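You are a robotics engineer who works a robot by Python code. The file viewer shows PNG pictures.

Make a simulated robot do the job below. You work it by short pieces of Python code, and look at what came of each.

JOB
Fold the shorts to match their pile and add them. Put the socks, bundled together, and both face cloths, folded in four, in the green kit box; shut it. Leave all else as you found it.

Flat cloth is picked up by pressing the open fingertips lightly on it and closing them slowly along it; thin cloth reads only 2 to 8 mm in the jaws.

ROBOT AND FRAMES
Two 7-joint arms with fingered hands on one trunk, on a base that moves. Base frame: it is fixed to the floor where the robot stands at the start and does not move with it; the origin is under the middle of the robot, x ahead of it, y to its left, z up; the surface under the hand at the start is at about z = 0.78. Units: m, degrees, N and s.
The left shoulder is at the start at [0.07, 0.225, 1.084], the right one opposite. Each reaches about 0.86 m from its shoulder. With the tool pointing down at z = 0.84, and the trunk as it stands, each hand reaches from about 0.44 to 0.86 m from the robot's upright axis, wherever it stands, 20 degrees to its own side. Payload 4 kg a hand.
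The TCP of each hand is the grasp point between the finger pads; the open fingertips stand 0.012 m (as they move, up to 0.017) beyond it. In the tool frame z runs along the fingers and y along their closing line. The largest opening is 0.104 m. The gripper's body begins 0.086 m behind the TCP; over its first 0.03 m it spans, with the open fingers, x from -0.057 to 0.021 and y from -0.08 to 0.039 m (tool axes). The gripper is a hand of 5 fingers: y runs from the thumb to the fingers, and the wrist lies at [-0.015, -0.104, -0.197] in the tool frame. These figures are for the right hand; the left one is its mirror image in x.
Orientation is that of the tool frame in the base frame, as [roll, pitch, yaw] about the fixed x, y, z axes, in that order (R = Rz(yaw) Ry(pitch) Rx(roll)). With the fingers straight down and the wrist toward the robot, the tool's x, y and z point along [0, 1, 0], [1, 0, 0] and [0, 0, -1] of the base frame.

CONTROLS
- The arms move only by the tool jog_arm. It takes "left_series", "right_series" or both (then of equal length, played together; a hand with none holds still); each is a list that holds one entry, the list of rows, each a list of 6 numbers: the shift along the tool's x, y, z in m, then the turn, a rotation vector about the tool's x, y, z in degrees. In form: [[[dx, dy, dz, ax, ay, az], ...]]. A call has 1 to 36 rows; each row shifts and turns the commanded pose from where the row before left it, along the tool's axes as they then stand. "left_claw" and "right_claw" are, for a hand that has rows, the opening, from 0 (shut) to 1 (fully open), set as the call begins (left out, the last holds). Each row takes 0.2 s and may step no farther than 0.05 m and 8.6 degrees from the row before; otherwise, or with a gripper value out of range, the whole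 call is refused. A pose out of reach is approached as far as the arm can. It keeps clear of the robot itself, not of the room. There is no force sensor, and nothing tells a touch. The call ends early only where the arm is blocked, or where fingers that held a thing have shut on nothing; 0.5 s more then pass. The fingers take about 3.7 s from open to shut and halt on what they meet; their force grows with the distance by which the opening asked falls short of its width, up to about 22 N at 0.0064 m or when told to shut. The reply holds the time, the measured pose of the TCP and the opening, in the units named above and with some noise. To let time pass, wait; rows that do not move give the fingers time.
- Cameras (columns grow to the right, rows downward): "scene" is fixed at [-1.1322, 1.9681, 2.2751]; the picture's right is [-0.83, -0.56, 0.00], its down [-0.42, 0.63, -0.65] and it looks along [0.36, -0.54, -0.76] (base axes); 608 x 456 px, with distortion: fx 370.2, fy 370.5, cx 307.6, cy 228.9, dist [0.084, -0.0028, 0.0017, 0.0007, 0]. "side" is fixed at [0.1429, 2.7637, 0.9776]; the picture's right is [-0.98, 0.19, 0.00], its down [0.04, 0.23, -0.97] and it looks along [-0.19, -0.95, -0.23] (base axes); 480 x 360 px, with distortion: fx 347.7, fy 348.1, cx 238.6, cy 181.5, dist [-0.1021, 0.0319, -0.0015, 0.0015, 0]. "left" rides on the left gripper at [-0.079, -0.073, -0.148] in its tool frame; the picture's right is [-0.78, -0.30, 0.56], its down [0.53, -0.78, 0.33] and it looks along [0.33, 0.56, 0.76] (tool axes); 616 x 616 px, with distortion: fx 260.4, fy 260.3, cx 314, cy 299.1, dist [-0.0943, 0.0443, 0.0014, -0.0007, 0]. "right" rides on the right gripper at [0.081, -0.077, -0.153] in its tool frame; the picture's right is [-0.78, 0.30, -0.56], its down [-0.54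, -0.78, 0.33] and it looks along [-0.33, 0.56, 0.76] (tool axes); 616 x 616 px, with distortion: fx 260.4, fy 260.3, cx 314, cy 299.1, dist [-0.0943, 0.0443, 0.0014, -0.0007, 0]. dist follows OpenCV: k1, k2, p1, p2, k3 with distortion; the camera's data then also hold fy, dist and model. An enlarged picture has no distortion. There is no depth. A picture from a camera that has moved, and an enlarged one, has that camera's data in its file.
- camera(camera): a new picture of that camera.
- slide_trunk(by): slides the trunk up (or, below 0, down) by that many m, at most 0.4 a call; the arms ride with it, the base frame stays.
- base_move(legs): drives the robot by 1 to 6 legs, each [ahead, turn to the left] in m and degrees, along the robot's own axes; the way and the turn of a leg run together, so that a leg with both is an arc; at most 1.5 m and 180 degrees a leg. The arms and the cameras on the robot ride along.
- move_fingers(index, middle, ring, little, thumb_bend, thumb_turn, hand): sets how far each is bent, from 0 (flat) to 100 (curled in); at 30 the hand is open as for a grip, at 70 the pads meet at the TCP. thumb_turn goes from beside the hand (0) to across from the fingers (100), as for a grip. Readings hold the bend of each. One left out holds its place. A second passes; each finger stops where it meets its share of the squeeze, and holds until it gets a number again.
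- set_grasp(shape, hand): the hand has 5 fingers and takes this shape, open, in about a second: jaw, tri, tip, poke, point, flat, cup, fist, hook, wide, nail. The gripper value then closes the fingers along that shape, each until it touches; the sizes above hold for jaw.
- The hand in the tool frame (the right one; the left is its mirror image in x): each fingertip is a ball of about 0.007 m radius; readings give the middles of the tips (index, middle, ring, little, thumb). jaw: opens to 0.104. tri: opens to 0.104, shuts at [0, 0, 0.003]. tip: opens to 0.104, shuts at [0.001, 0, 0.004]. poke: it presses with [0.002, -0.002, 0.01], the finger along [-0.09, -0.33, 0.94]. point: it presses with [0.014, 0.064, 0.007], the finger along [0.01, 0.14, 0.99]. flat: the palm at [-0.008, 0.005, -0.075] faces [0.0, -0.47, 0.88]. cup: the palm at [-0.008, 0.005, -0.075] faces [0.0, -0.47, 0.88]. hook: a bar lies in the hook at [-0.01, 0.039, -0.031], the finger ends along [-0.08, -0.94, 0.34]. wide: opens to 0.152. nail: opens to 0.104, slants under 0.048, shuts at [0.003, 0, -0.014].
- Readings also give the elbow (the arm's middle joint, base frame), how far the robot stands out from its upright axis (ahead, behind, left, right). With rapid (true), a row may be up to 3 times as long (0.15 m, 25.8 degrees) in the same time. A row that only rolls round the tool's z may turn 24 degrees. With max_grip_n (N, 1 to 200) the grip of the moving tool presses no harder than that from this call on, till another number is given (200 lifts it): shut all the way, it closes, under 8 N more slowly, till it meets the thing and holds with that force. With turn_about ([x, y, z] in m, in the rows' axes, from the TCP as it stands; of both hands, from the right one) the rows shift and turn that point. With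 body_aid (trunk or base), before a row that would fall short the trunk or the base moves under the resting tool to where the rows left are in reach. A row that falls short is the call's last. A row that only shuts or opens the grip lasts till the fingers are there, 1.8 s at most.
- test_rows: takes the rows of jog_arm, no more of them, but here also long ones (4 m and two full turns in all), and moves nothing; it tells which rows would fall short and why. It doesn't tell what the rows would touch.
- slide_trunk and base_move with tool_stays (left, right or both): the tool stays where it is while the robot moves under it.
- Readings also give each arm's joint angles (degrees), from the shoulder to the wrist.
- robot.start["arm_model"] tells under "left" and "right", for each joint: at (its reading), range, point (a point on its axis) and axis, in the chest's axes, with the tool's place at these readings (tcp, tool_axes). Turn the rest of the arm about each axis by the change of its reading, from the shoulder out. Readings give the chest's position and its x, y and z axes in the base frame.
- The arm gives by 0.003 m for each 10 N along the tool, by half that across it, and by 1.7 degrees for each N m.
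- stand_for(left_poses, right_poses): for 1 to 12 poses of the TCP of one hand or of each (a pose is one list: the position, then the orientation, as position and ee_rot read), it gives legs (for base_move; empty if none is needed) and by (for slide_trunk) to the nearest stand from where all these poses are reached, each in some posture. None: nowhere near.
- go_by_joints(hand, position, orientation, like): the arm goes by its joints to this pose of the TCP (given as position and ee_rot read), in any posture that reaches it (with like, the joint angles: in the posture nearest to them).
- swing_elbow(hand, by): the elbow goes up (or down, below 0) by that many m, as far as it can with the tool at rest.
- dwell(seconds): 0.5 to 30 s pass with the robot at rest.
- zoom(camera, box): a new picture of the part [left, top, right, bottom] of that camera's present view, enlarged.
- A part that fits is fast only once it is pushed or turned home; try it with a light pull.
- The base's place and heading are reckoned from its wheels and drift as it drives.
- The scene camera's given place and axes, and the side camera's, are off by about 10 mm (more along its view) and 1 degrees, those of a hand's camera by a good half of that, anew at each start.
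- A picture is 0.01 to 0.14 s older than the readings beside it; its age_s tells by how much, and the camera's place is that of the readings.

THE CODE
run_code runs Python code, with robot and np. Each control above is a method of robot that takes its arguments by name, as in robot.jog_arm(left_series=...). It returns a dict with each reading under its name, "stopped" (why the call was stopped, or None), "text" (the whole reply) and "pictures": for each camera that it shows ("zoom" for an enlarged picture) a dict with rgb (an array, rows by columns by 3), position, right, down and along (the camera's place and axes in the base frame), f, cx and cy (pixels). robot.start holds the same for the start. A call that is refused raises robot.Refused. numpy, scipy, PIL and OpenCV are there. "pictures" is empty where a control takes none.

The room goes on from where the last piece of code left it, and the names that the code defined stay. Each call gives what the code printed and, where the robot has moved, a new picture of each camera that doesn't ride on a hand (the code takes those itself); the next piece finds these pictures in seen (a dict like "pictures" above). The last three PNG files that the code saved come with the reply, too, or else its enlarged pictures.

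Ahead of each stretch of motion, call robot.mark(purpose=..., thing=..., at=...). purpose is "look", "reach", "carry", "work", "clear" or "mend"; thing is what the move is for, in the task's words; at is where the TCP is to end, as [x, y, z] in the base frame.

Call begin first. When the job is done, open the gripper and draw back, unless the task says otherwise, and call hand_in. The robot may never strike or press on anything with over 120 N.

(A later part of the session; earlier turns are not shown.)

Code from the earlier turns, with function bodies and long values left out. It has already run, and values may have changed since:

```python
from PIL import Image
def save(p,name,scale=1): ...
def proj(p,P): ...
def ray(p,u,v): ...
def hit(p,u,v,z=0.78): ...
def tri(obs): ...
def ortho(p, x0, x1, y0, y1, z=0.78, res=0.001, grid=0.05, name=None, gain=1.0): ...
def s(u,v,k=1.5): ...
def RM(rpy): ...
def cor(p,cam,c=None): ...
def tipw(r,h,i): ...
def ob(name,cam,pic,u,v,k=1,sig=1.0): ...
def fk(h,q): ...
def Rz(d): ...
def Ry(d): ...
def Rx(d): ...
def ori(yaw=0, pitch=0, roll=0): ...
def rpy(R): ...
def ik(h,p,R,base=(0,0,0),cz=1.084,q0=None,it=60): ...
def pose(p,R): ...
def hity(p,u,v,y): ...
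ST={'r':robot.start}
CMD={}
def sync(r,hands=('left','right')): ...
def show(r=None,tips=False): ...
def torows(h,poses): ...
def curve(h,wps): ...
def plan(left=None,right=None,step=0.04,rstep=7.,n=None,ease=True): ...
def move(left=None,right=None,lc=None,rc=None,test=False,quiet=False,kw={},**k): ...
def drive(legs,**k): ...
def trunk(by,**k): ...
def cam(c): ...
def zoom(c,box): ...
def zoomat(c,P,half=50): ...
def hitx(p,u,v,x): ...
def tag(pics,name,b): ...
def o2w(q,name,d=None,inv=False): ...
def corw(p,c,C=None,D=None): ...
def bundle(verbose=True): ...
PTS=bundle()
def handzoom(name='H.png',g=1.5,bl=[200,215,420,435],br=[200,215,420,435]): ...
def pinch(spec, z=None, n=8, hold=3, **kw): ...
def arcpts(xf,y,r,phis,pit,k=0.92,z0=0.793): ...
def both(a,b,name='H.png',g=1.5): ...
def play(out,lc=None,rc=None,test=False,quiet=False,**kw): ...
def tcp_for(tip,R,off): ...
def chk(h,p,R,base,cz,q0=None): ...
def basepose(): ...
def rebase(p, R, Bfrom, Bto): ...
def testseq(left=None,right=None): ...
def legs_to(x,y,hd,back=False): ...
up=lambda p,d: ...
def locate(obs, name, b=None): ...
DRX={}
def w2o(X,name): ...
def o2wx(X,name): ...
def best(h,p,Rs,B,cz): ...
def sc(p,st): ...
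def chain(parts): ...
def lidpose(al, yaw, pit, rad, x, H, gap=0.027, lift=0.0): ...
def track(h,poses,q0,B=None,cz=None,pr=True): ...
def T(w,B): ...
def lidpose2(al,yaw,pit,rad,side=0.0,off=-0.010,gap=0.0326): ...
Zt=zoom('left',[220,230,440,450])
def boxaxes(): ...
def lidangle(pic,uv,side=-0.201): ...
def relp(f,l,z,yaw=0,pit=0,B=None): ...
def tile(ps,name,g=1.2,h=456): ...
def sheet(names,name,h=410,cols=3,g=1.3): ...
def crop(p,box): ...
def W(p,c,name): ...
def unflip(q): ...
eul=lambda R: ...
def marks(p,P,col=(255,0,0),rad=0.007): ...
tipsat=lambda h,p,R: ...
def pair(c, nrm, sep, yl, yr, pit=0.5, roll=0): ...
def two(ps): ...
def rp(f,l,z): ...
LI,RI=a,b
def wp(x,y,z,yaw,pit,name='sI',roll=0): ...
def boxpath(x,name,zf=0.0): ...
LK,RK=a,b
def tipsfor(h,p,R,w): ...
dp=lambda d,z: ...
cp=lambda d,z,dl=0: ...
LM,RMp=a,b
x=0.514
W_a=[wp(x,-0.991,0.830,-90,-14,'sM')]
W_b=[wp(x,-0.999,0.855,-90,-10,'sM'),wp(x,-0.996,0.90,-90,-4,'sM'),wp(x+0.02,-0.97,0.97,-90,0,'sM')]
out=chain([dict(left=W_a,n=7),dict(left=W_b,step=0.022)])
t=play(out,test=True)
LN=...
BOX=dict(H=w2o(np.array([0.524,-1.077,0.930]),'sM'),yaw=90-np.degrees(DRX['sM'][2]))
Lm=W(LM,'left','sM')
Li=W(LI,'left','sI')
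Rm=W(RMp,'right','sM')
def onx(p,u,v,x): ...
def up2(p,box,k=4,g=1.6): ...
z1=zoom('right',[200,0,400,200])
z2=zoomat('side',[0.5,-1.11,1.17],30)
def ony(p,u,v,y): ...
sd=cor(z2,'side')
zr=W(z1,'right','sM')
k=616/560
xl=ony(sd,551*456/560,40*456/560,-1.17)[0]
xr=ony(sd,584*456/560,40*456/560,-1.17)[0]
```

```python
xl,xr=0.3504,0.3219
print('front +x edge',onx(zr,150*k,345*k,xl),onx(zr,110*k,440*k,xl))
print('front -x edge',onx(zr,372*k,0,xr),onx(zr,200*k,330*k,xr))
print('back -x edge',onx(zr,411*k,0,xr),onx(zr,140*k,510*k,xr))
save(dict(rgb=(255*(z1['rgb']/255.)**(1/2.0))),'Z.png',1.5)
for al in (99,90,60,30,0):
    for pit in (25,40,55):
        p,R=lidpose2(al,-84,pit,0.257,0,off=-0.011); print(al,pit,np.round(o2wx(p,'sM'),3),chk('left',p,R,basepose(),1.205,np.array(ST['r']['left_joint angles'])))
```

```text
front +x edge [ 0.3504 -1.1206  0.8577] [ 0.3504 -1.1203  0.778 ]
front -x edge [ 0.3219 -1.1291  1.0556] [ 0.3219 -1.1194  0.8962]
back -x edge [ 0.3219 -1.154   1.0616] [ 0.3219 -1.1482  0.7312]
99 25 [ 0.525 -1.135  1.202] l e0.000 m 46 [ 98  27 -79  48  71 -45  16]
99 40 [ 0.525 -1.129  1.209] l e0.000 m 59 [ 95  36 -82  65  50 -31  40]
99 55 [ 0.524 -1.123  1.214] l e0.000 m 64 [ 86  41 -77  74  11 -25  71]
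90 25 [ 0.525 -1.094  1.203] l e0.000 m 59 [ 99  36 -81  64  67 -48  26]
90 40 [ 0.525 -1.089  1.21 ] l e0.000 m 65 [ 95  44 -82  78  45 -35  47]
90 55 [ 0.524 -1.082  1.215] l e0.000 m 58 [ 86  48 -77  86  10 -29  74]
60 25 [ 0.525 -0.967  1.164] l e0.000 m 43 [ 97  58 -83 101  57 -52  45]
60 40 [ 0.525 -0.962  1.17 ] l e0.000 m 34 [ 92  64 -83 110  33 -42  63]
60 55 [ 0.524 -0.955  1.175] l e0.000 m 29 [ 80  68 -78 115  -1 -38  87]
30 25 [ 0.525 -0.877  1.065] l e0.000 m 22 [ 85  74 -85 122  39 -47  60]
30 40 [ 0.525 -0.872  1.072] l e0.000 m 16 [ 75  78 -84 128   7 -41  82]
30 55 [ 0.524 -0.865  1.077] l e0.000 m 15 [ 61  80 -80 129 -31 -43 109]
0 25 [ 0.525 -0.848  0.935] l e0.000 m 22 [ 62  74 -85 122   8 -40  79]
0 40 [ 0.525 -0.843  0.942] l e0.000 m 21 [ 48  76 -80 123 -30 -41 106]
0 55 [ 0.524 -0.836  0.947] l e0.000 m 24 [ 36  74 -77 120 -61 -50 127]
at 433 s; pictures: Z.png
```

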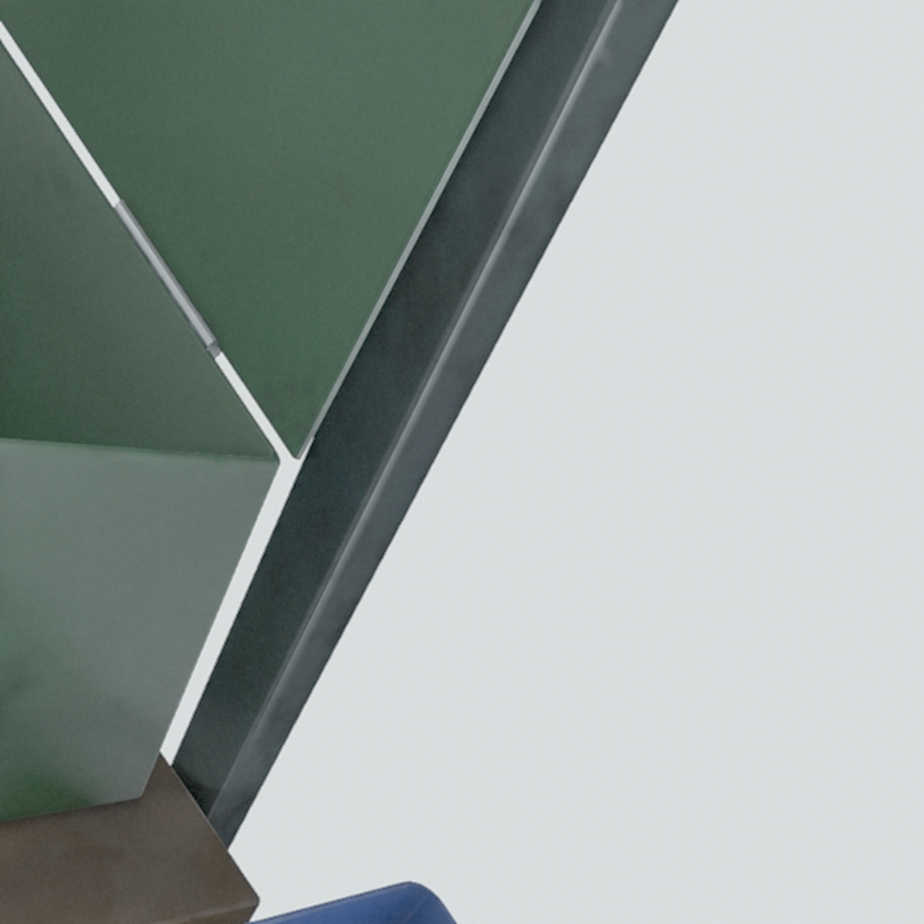

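```python
WL=[wp(0.532,-0.975,1.06,-90,12,'sM'),wp(0.528,-1.01,1.17,-90,30,'sM'),wp(0.525,-1.07,1.24,-90,40,'sM')]
t=move(left=WL,test=True)
if 'every row is in reach' in t:
    robot.mark(purpose='reach',thing='lid of the green kit box',at=[float(v) for v in WL[-1][0]])
    r=move(left=WL,lc=0.42,quiet=True); show(r,tips=True)
    a=cam('left'); LO=a; Image.fromarray((255*(a['rgb']/255.)**(1/1.3)).astype('uint8')).resize((924,924),Image.LANCZOS).save('H.png')
    ZO=zoom('left',[240,250,480,490]); Image.fromarray((255*(ZO['rgb']/255.)**(1/1.3)).astype('uint8')).resize((924,924),Image.LANCZOS).save('Z.png')
```

```text
every row is in reach
left fingertips at the last pose, as now bent (base frame): [[0.596, -1.077, 1.257], [0.613, -1.076, 1.256], [0.628, -1.073, 1.259], [0.644, -1.066, 1.27], [0.598, -1.032, 1.219]]
t 435.3 stopped None base [0.1703, -0.3729, -75.3] chest z 1.2046
  left [0.6002, -1.0523, 1.2408] [140.0, -0.2, 4.3] w 0.0435 dev [-0.2 -0.2  0.8] q [114.9, 45.2, -107.9, 80.6, 53.1, -27.6, 55.7]
     [54.0, 53.0, 54.0, 53.0, 54.0, 100.0] [[-0.0056, 0.0283, 0.003], [0.0104, 0.0295, 0.0041], [0.0267, 0.0287, 0.0006], [0.0434, 0.032, -0.0122], [0.0002, -0.03, 0.0029]]
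  right [0.0886, -0.8816, 0.9996] [179.9, 0.0, 30.0] w 0.0636 dev [-0.3 -0.1 -0.1] q [119.4, 62.8, -125.4, 130.8, 60.3, -53.5, 63.7]
     [46.0, 46.0, 46.0, 46.0, 45.0, 100.0] [[0.0067, 0.0377, 0.0035], [-0.0108, 0.0386, 0.0046], [-0.0285, 0.0388, 0.0001], [-0.0433, 0.0412, -0.0115], [-0.0004, -0.0402, 0.0037]]
at 435 s; pictures: scene, side, H.png, Z.png
```

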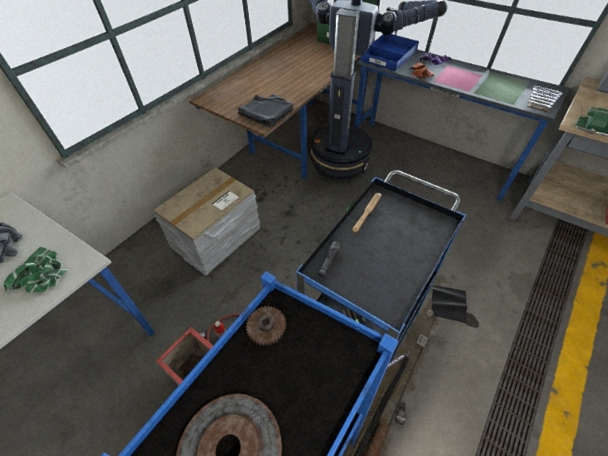

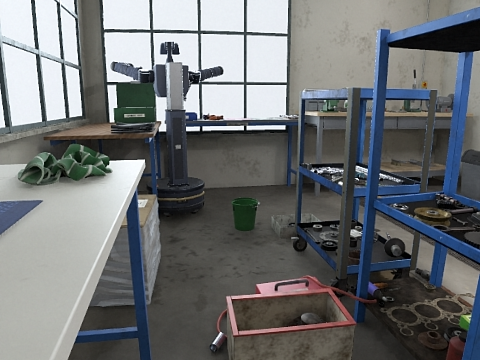

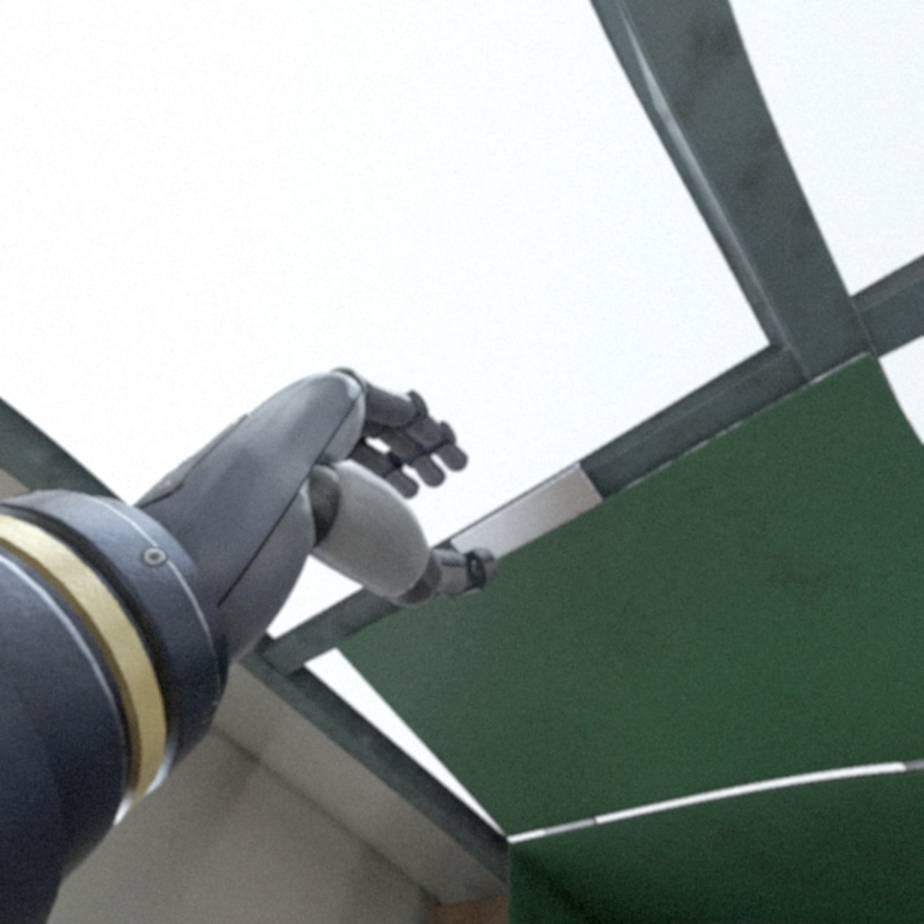

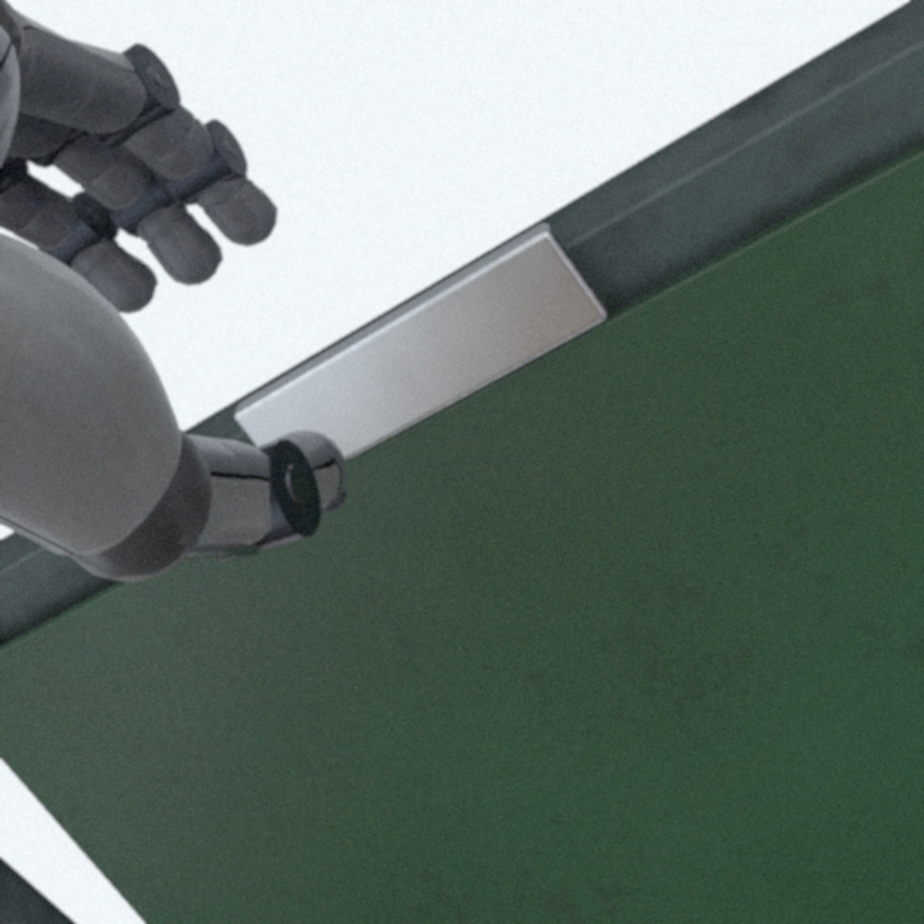

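```python
zo=W(ZO,'left','sM'); Lo=W(LO,'left','sM'); f=lambda u,v:s(u,v,1.5)
print('cam',zo['position'])
print('tab TR',tri([(zo,*f(547,234)),(Lm,148,105)]),onx(zo,*f(547,234),0.474))
print('tab TL',tri([(zo,*f(236,415)),(Lm,94,179)]),onx(zo,*f(236,415),0.575))
print('tab BR',tri([(zo,*f(604,318)),(Lm,171,126)]))
for z in (1.198,1.201):
    tl=hit(zo,*f(236,415),z); tr=hit(zo,*f(547,234),z); print(z,'front',tl,tr,np.linalg.norm(tl-tr),'back',hit(zo,*f(548,224),z))
    print('   bar front',hit(zo,*f(575,243),z-0.0075),hit(zo,*f(900,55),z-0.0075),'back',hit(zo,*f(555,216),z-0.0075),hit(zo,*f(908,0),z-0.0075))
print('lid TR',tri([(Lo,*f(868,353)),(W(LN,'left','sM'),*f(706,0))]) , onx(Lo,*f(868,353),0.323),'TL',onx(Lo,*f(337,648),0.724),tri([(Lo,*f(337,648)),(Lm,66,286)]))
print('hinge L',tri([(Lo,*f(510,838)),(W(LN,'left','sM'),*f(330,478))]),hit(Lo,*f(510,840),0.93))
print('bar corner',tri([(Lo,*f(770,346)),(Lm,245,2)]))
```

```text
cam [ 0.4407 -0.8999  1.3053]
tab TR (array([ 0.4723, -1.1231,  1.2011]), [0.4790810050619264, 0.1873623750692067]) [ 0.474  -1.1334  1.1963]
tab TL (array([ 0.5705, -1.12  ,  1.2038]), [1.9288879723302295, 0.7903987321015911]) [ 0.575  -1.126   1.2011]
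tab BR (array([ 0.4716, -1.1126,  1.1791]), [1.254031721997178, 0.45531110592041163])
1.198 front [ 0.579  -1.1327  1.198 ] [ 0.4735 -1.1298  1.198 ] 0.10553840302701196 back [ 0.4724 -1.1347  1.198 ]
   bar front [ 0.4694 -1.1325  1.1905] [ 0.3844 -1.1311  1.1905] back [ 0.472  -1.1533  1.1905] [ 0.3711 -1.1548  1.1905]
1.201 front [ 0.5751 -1.1262  1.201 ] [ 0.4726 -1.1234  1.201 ] 0.10258886193553388 back [ 0.4715 -1.1281  1.201 ]
   bar front [ 0.4687 -1.1264  1.1935] [ 0.3859 -1.125   1.1935] back [ 0.4712 -1.1466  1.1935] [ 0.3729 -1.1482  1.1935]
lid TR (array([-0.7093, -2.8462,  0.0953]), [9.41490927490263, 7.999675875496598]) [ 0.323  -1.1068  1.1807] TL [ 0.724  -1.1178  1.1737] (array([ 0.7349, -1.1272,  1.1678]), [0.7931098667305816, 0.9248838032257294])
hinge L (array([ 0.7152, -1.1041,  0.9075]), [14.408016521342676, 13.527136742862771]) [ 0.7182 -1.0842  0.93  ]
bar corner (array([ 0.3342, -1.1692,  1.1807]), [2.8283164427915826, 3.919564489308593])
at 435 s; pictures: none, as the robot has not moved
```

```python
GF=np.array([0.0025,0.0225,0.0038])   # between index and middle tips at claw 0.3 (left hand)
def fing(y,z,pit,x=0.522):
    p,R=wp(x,y,z,-90,pit,'sM'); return p-R@GF,R
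WL=[fing(-1.115,1.238,46),fing(-1.126,1.220,50)]
t=move(left=WL,test=True)
if 'every row is in reach' in t:
    robot.mark(purpose='reach',thing='lid of the green kit box',at=[float(v) for v in WL[-1][0]])
    r=move(left=WL,lc=0.3,n=6,quiet=True); show(r,tips=True)
    print([np.round(o2wx(tipw(r,'left',i),'sM'),4) for i in range(5)])
    ZO2=zoom('left',[250,230,470,450]); Image.fromarray((255*(ZO2['rgb']/255.)**(1/1.3)).astype('uint8')).resize((924,924),Image.LANCZOS).save('Z.png')
```

```text
every row is in reach
left fingertips at the last pose, as now bent (base frame): [[0.593, -1.113, 1.226], [0.61, -1.112, 1.225], [0.626, -1.108, 1.228], [0.641, -1.099, 1.238], [0.596, -1.075, 1.181]]
t 437.4 stopped None base [0.1703, -0.3729, -75.3] chest z 1.2046
  left [0.5976, -1.0918, 1.2053] [130.2, -0.1, 4.3] w 0.0297 dev [-0.3 -0.7  0.1] q [96.7, 43.2, -92.4, 76.6, 20.0, -23.7, 74.1]
     [58.0, 58.0, 58.0, 58.0, 58.0, 100.0] [[-0.0066, 0.0228, 0.0037], [0.0107, 0.0232, 0.0041], [0.027, 0.0227, 0.0], [0.0438, 0.0242, -0.0117], [0.0, -0.0225, 0.003]]
  right [0.0885, -0.8817, 0.9996] [179.9, -0.1, 30.0] w 0.0636 dev [-0.4 -0.2 -0.1] q [119.4, 62.8, -125.4, 130.8, 60.3, -53.5, 63.7]
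     [46.0, 46.0, 46.0, 46.0, 45.0, 100.0] [[0.0067, 0.0377, 0.0035], [-0.0108, 0.0386, 0.0046], [-0.0285, 0.0388, 0.0001], [-0.0433, 0.0412, -0.0115], [-0.0004, -0.0402, 0.0037]]
[array([ 0.5124, -1.1269,  1.2203]), array([ 0.5297, -1.1275,  1.2204]), array([ 0.546 , -1.1241,  1.2227]), array([ 0.5629, -1.1162,  1.2314]), array([ 0.5192, -1.0971,  1.1862])]
at 437 s; pictures: scene, side, Z.png
```

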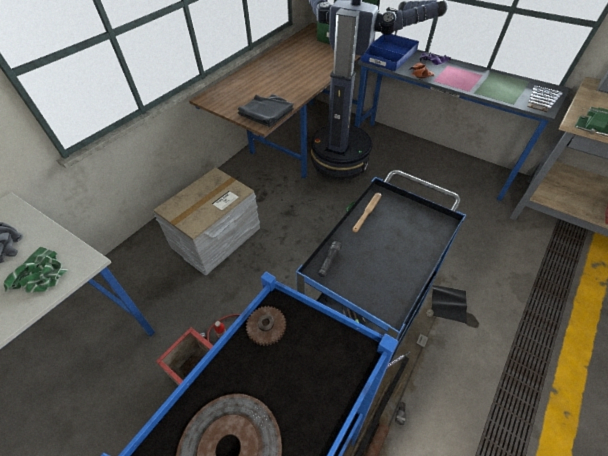

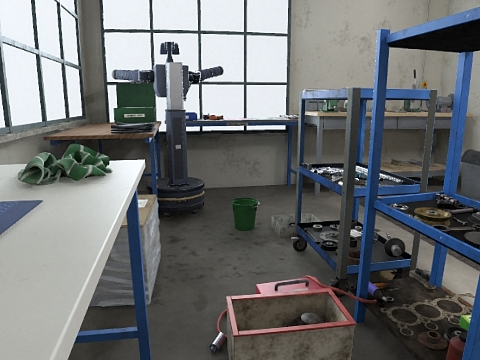

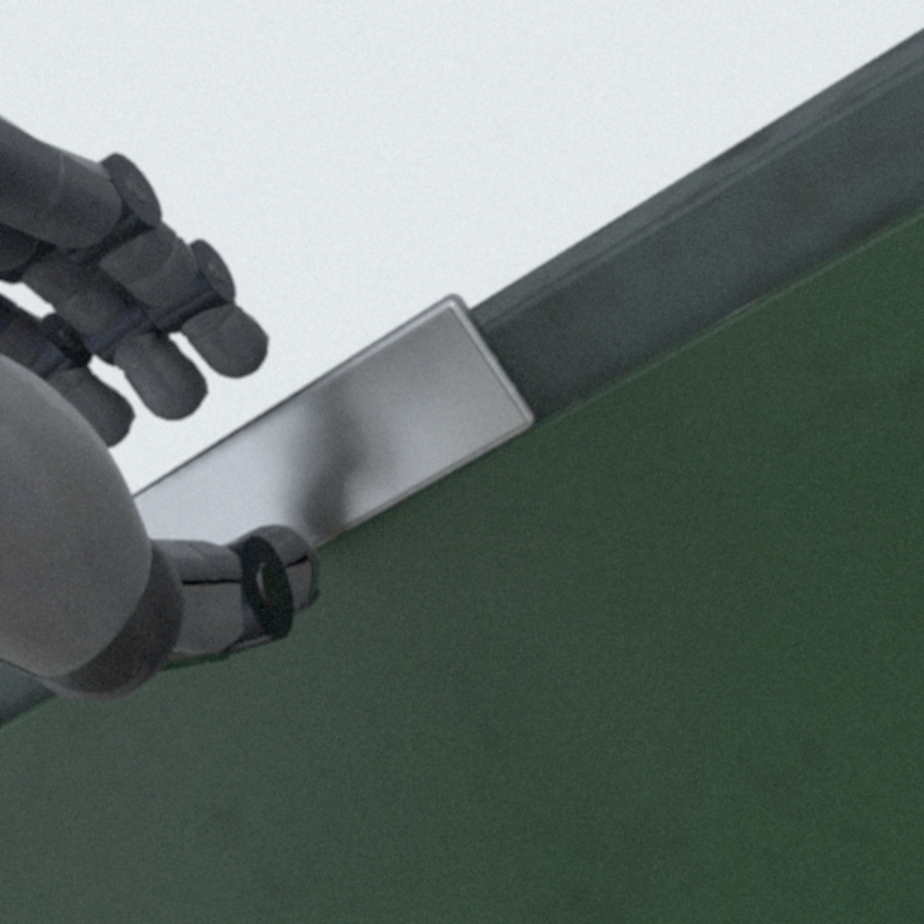

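```python
zo2=W(ZO2,'left','sM'); print(zo2['position'])
print('TR front',tri([(zo,*f(547,234)),(zo2,*f(451,303))]))
print('TR back',tri([(zo,*f(548,224)),(zo2,*f(457,294))]))
print('BR front',tri([(zo,*f(603,316)),(zo2,*f(528,420))]))
def line_x(obs):
    A=[];b=[]
    for p,u,v in obs:
        d=ray(p,u,v); n=np.array([d[2],-d[1]]); n/=np.linalg.norm(n); A.append(n); b.append(n@np.asarray(p['position'])[1:])
    return np.linalg.lstsq(np.array(A),np.array(b),rcond=None)[0]
print('bar front top',line_x([(zo,*f(575,243)),(zo,*f(700,170)),(zo2,*f(490,332)),(zo2,*f(700,203))]))
print('bar back top',line_x([(zo,*f(555,216)),(zo,*f(700,127)),(zo2,*f(472,307)),(zo2,*f(700,167))]))
print('tab top front',line_x([(zo,*f(400,321)),(zo2,*f(300,394))]))
print('check finger px',proj(zo2,o2wx(tipw(r,'left',0),'sM'))*1.5,proj(zo2,o2wx(tipw(r,'left',1),'sM'))*1.5)
```

```text
[ 0.4352 -0.9305  1.2402]
TR front (array([ 0.471 , -1.1135,  1.2056]), [0.33371077294393664, 0.44568164335768684])
TR back (array([ 0.4701, -1.1183,  1.2055]), [0.29821169659446484, 0.39637819491047716])
BR front (array([ 0.4714, -1.1103,  1.1811]), [0.6435291810200969, 0.8762359041911203])
bar front top [-1.1224  1.1954]
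bar back top [-1.1372  1.198 ]
tab top front [-1.1114  1.2068]
check finger px [240.8922 336.3234] [177.1131 378.4622]
at 437 s; pictures: none, as the robot has not moved
```

```python
robot.mark(purpose='work',thing='lid of the green kit box',at=[float(v) for v in fing(-1.096,1.207,46)[0]])
WL=[fing(-1.1275,1.2115,50),fing(-1.127,1.206,50),fing(-1.120,1.2055,49),fing(-1.108,1.206,48),fing(-1.096,1.206,46)]
r=move(left=WL,step=0.006,quiet=True); show(r,tips=True)
print([np.round(o2wx(tipw(r,'left',i),'sM'),4) for i in range(5)])
ZO3=zoom('left',[250,230,470,450]); Image.fromarray((255*(ZO3['rgb']/255.)**(1/1.3)).astype('uint8')).resize((924,924),Image.LANCZOS).save('Z.png')
a=cam('left'); b=cam('right'); both(a,b,'H.png',1.4)
```

```text
t 439.5 stopped None base [0.1703, -0.3729, -75.3] chest z 1.2043
  left [0.5951, -1.0611, 1.1926] [134.0, -0.1, 4.6] w 0.03 dev [-0.4 -0.9  0.1] q [100.3, 47.5, -96.8, 84.4, 25.0, -27.6, 73.0]
     [57.0, 58.0, 58.0, 58.0, 58.0, 100.0] [[-0.0066, 0.0228, 0.0037], [0.0107, 0.0232, 0.0041], [0.027, 0.0227, 0.0], [0.0438, 0.0242, -0.0117], [0.0002, -0.0234, 0.0036]]
  right [0.0886, -0.8817, 0.9996] [179.9, -0.1, 30.0] w 0.0636 dev [-0.3 -0.2 -0.1] q [119.4, 62.8, -125.4, 130.8, 60.3, -53.5, 63.7]
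     [46.0, 46.0, 46.0, 46.0, 45.0, 100.0] [[0.0067, 0.0377, 0.0035], [-0.0108, 0.0386, 0.0046], [-0.0285, 0.0388, 0.0001], [-0.0433, 0.0412, -0.0115], [-0.0004, -0.0402, 0.0037]]
[array([ 0.5125, -1.0971,  1.2064]), array([ 0.5298, -1.0976,  1.2065]), array([ 0.546 , -1.0943,  1.209 ]), array([ 0.5628, -1.0869,  1.2182]), array([ 0.5193, -1.0649,  1.1733])]
at 440 s; pictures: scene, side, Z.png, H.png
```

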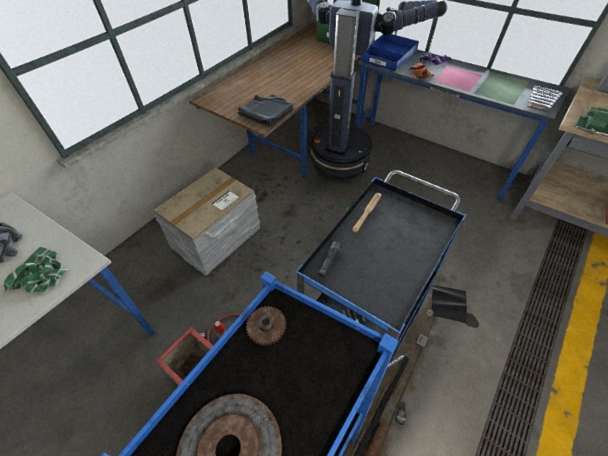

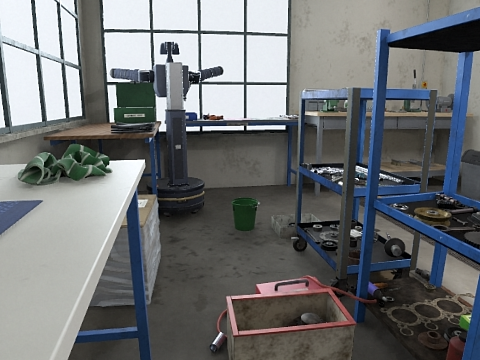

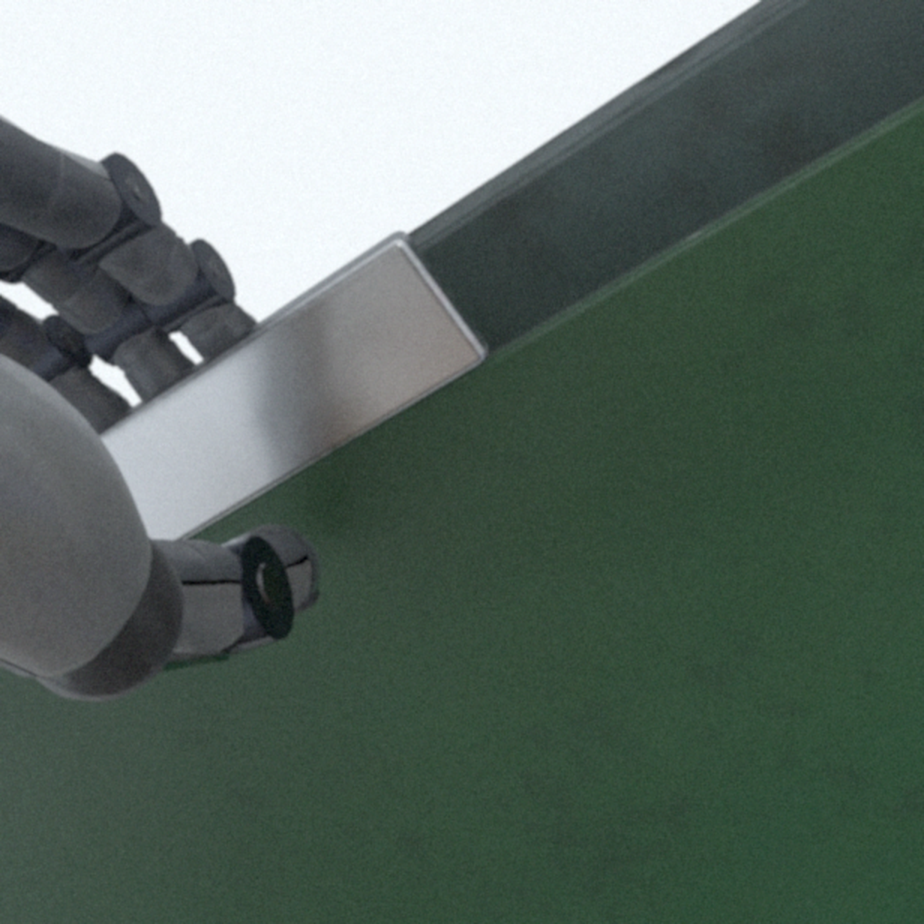

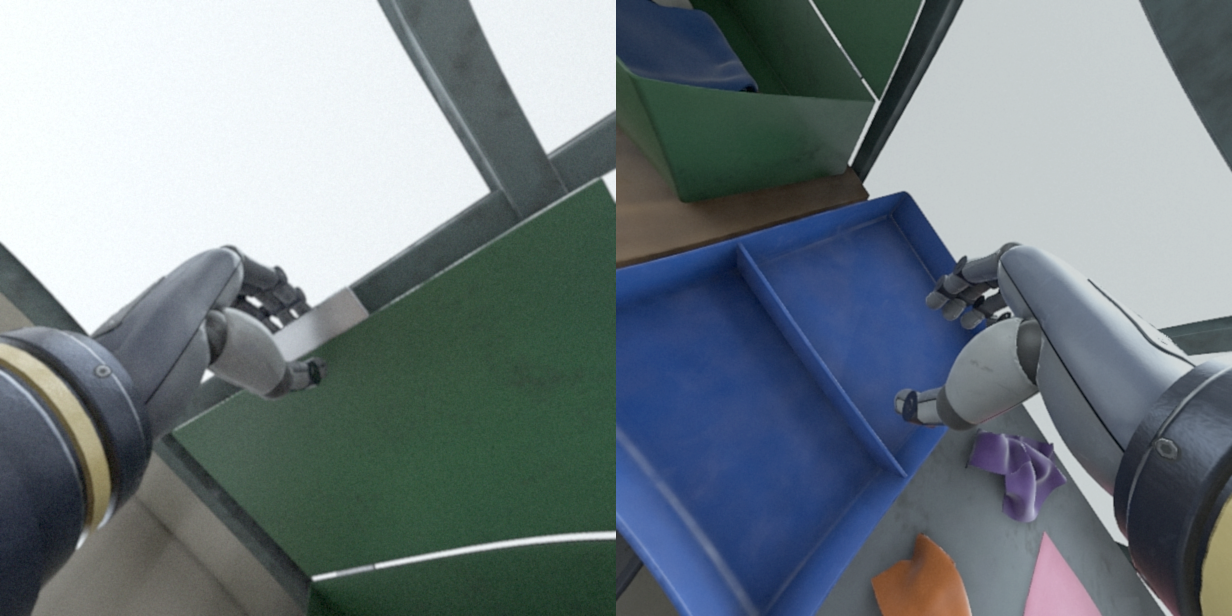

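```python
def lidp(al,rho,pit,x=0.519):
    a_=np.radians(al); return wp(x,-1.081+rho*np.cos(a_),0.933+rho*np.sin(a_),-90,pit,'sM')
tab=[(85,0.2535,41),(78,0.256,37),(70,0.258,35),(60,0.260,36),(50,0.261,38),(40,0.259,41),(30,0.257,44),(20,0.2555,48),(12,0.2545,52)]
W_a=[lidp(*v) for v in tab]; W_b=[lidp(6,0.253,54),lidp(1,0.252,55)]
print(o2wx(CMD['left'][0],'sM'),o2wx(W_a[0][0],'sM'))
out=chain([dict(left=W_a,step=0.024),dict(left=W_b,step=0.012)])
t=play(out,test=True)
if 'every row is in reach' in t:
    robot.mark(purpose='work',thing='lid of the green kit box',at=[float(v) for v in W_b[-1][0]])
    r=play(out,quiet=True); show(r,tips=True)
    print([np.round(o2wx(tipw(r,'left',i),'sM'),4) for i in range(5)])
    ZO3=zoom('left',[250,230,470,450]); Image.fromarray((255*(ZO3['rgb']/255.)**(1/1.3)).astype('uint8')).resize((924,924),Image.LANCZOS).save('Z.png')
    a=cam('left'); b=cam('right'); both(a,b,'H.png',1.4)
```

```text
[ 0.5195 -1.0776  1.1925] [ 0.519  -1.0589  1.1855]
every row is in reach
left fingertips at the last pose, as now bent (base frame): [[0.57, -0.83, 0.954], [0.587, -0.829, 0.954], [0.603, -0.824, 0.956], [0.618, -0.814, 0.965], [0.574, -0.802, 0.916]]
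t 444.4 stopped None base [0.1703, -0.3729, -75.3] chest z 1.2054
  left [0.5752, -0.8138, 0.9379] [124.8, -0.1, 4.4] w 0.0288 dev [-0.2 -1.4  0.5] q [63.8, 73.3, -111.0, 119.1, -63.2, -57.6, 133.9]
     [57.0, 58.0, 58.0, 58.0, 59.0, 100.0] [[-0.0066, 0.0228, 0.0037], [0.0107, 0.0232, 0.0041], [0.027, 0.0227, 0.0], [0.042, 0.0251, -0.0119], [0.0004, -0.0218, 0.0028]]
  right [0.0885, -0.8817, 0.9996] [179.9, 0.0, 30.0] w 0.0636 dev [-0.4 -0.2 -0.1] q [119.3, 62.8, -125.5, 130.8, 60.1, -53.4, 63.8]
     [46.0, 46.0, 46.0, 46.0, 45.0, 100.0] [[0.0067, 0.0377, 0.0035], [-0.0108, 0.0386, 0.0046], [-0.0285, 0.0388, 0.0001], [-0.0433, 0.0412, -0.0115], [-0.0004, -0.0402, 0.0037]]
[array([ 0.512 , -0.8465,  0.9545]), array([ 0.5293, -0.8471,  0.9546]), array([ 0.5456, -0.8435,  0.9566]), array([ 0.5606, -0.8351,  0.9654]), array([ 0.5191, -0.8203,  0.9184])]
at 444 s; pictures: scene, side, Z.png, H.png
```

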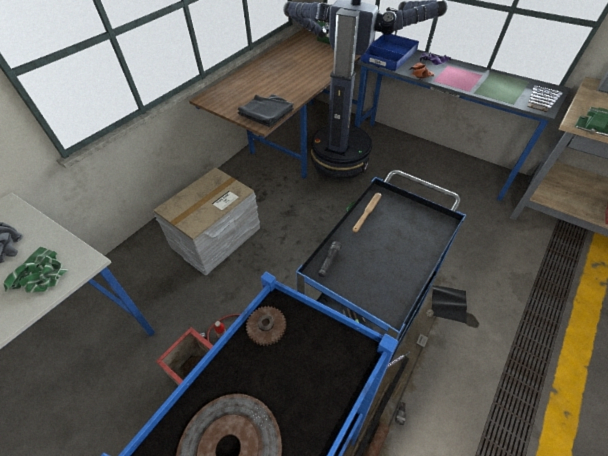

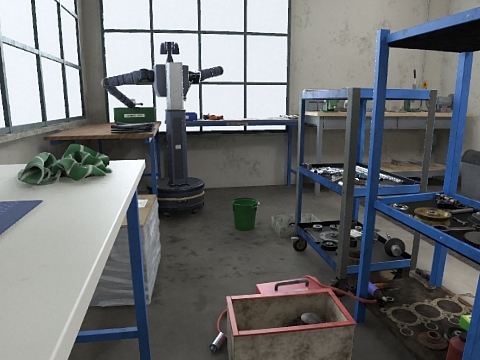

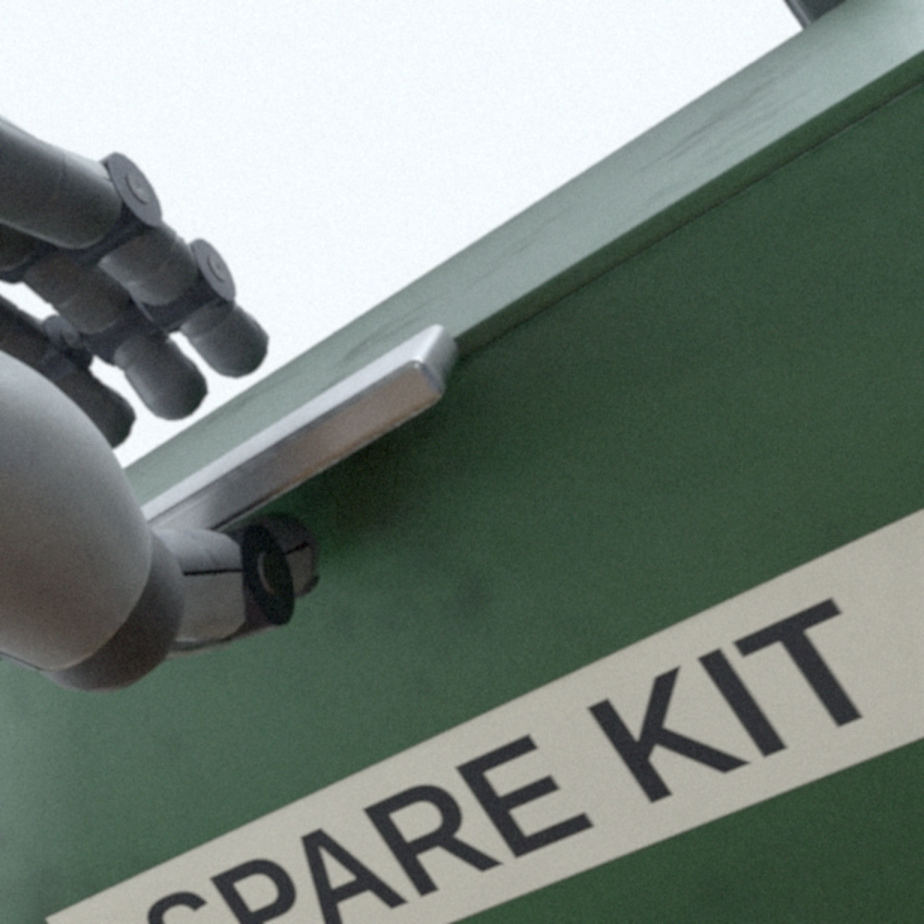

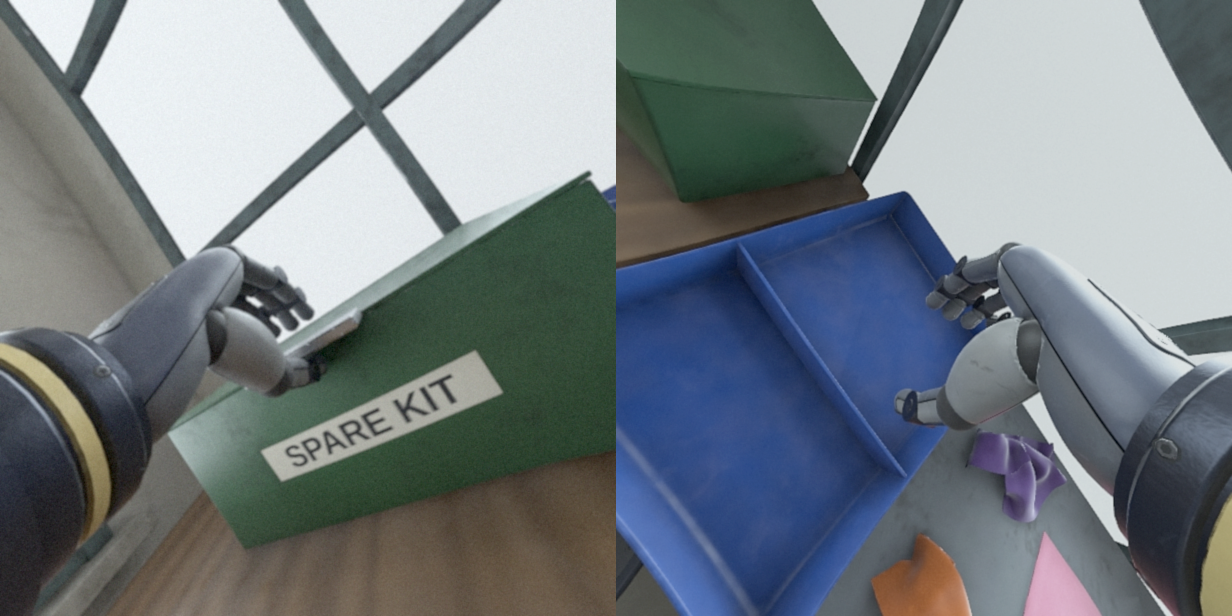

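```python
p0=o2wx(CMD['left'][0],'sM')
W_a=[wp(p0[0],p0[1]+0.002,p0[2]-0.006,-90,55,'sM'),wp(p0[0],p0[1]+0.022,p0[2]-0.007,-90,54,'sM'),wp(p0[0],p0[1]+0.06,p0[2]-0.004,-90,48,'sM')]
t=move(left=W_a,test=True)
if 'every row is in reach' in t:
    robot.mark(purpose='clear',thing='lid of the green kit box',at=[float(v) for v in W_a[-1][0]])
    r=move(left=W_a,step=0.014,quiet=True); show(r)
    z1=zoom('left',[290,230,450,390]); z2=zoom('right',[0,30,160,190]); z3=zoom('left',[456,130,616,290])
    tile([z1,z2,z3,Zt],'Z.png',1.6,h=560)
```

```text
every row is in reach
left fingertips at the last pose, as now bent (base frame): [[0.566, -0.772, 0.948], [0.583, -0.771, 0.948], [0.599, -0.767, 0.95], [0.613, -0.758, 0.96], [0.569, -0.742, 0.916]]
t 446.2 stopped None base [0.1703, -0.3729, -75.3] chest z 1.2054
  left [0.57, -0.7535, 0.9336] [131.9, 0.2, 4.5] w 0.03 dev [-0.7 -0.9  0.2] q [61.6, 82.9, -111.8, 129.2, -60.8, -53.9, 129.1]
  right [0.0886, -0.8817, 0.9995] [179.9, 0.0, 30.0] w 0.0636 dev [-0.3 -0.2 -0.2] q [119.3, 62.8, -125.5, 130.8, 60.1, -53.4, 63.8]
at 446 s; pictures: scene, side, Z.png
```

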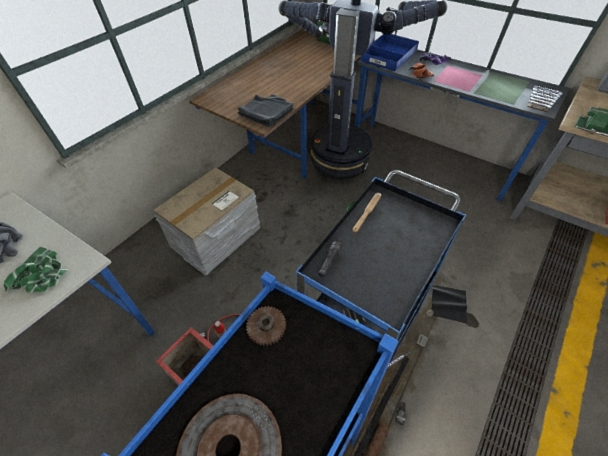

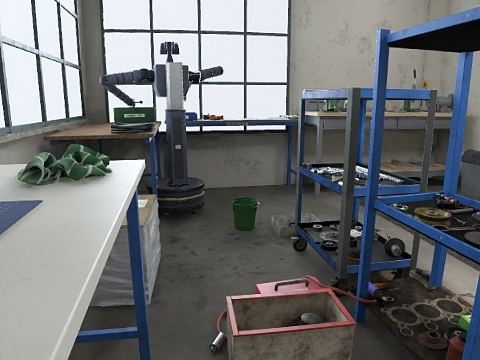

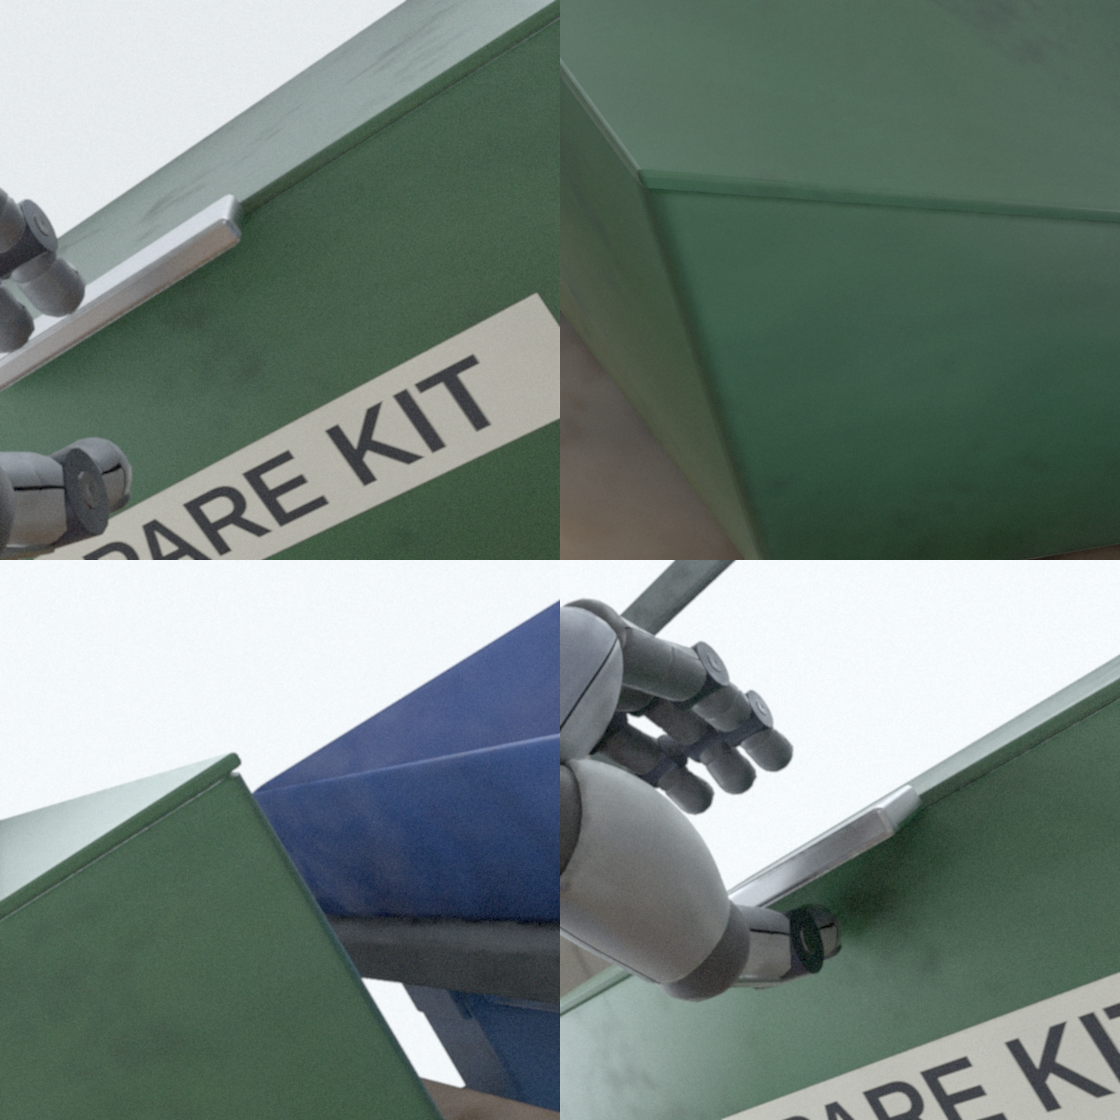

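```python
WL=[wp(0.53,-0.745,0.985,-90,32,'sM'),wp(0.55,-0.74,1.05,-88,12,'sM')]
t=move(left=WL,test=True)
if 'every row is in reach' in t:
    robot.mark(purpose='clear',thing='green kit box',at=[float(v) for v in WL[-1][0]])
    r=move(left=WL,lc=1.0,step=0.025,rstep=5,quiet=True); show(r)
    a=cam('left'); b=cam('right'); both(a,b,'H.png',1.4)
    z1=zoomat('scene',[0.43,0.23,0.82],40); z2=zoomat('side',[0.5,-0.3,0.85],45); z3=zoomat('scene',[-0.5,-0.9,0.8],75); z4=zoomat('scene',[0.55,-0.8,0.85],50)
    tile([z1,z2,z3,z4],'Z.png',1.3)
    print('box corners now',[np.round(proj(W(a,'left','sM'),PTS[k])) for k in ('boxTFR','boxTFL','boxBFR','boxBFL','boxTBR')])
```

```text
every row is in reach
left fingertips at the last pose, as now bent (base frame): [[0.596, -0.746, 1.051], [0.613, -0.744, 1.051], [0.628, -0.742, 1.055], [0.643, -0.739, 1.067], [0.597, -0.7, 1.042]]
t 448.5 stopped None base [0.1703, -0.3729, -75.3] chest z 1.2047
  left [0.5991, -0.7223, 1.0502] [167.9, -0.1, 6.3] w 0.0978 dev [-0.2 -1.1  0.2] q [78.7, 94.3, -75.2, 136.8, 60.9, -52.8, 44.7]
  right [0.0886, -0.8817, 0.9996] [179.9, 0.0, 30.0] w 0.0636 dev [-0.3 -0.2 -0.1] q [119.4, 62.8, -125.4, 130.8, 60.2, -53.5, 63.7]
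box corners now [array([536., 211.]), array([260., 371.]), array([535., 287.]), array([318., 395.]), array([427., 146.])]
at 453 s; pictures: scene, side, H.png, Z.png
```

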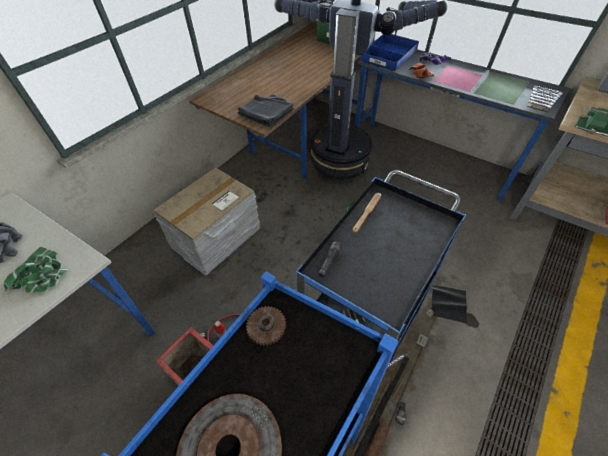

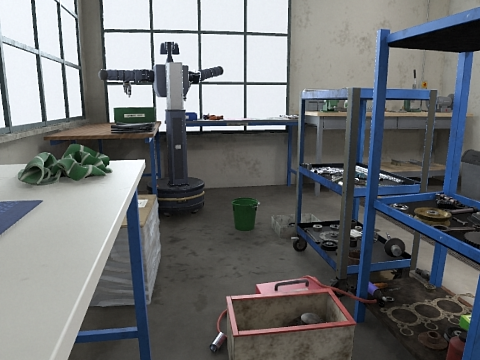

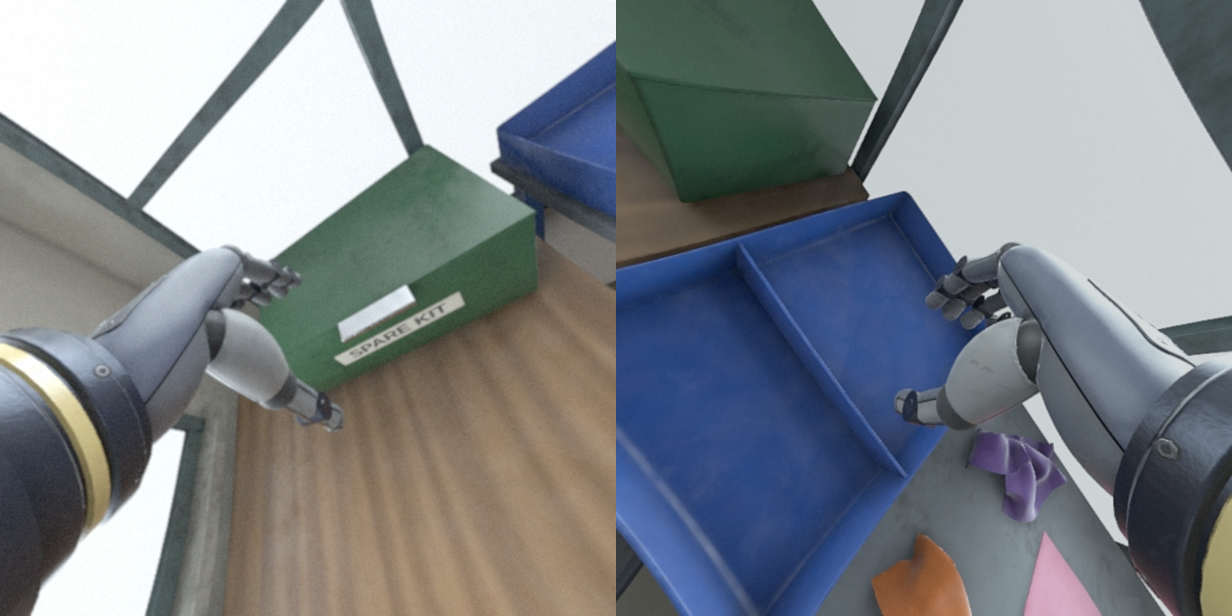

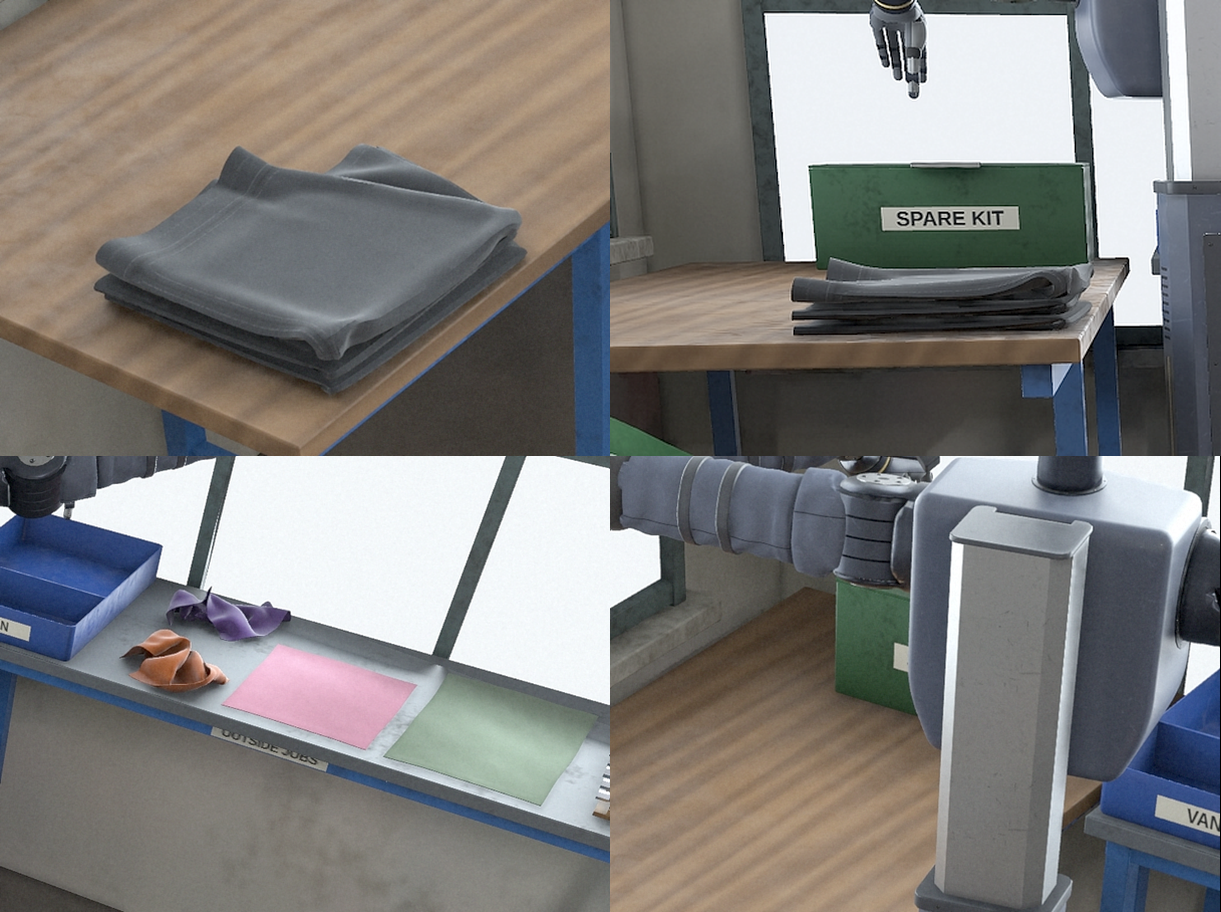

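Request:
hand_in()

```text
Handed in.
```

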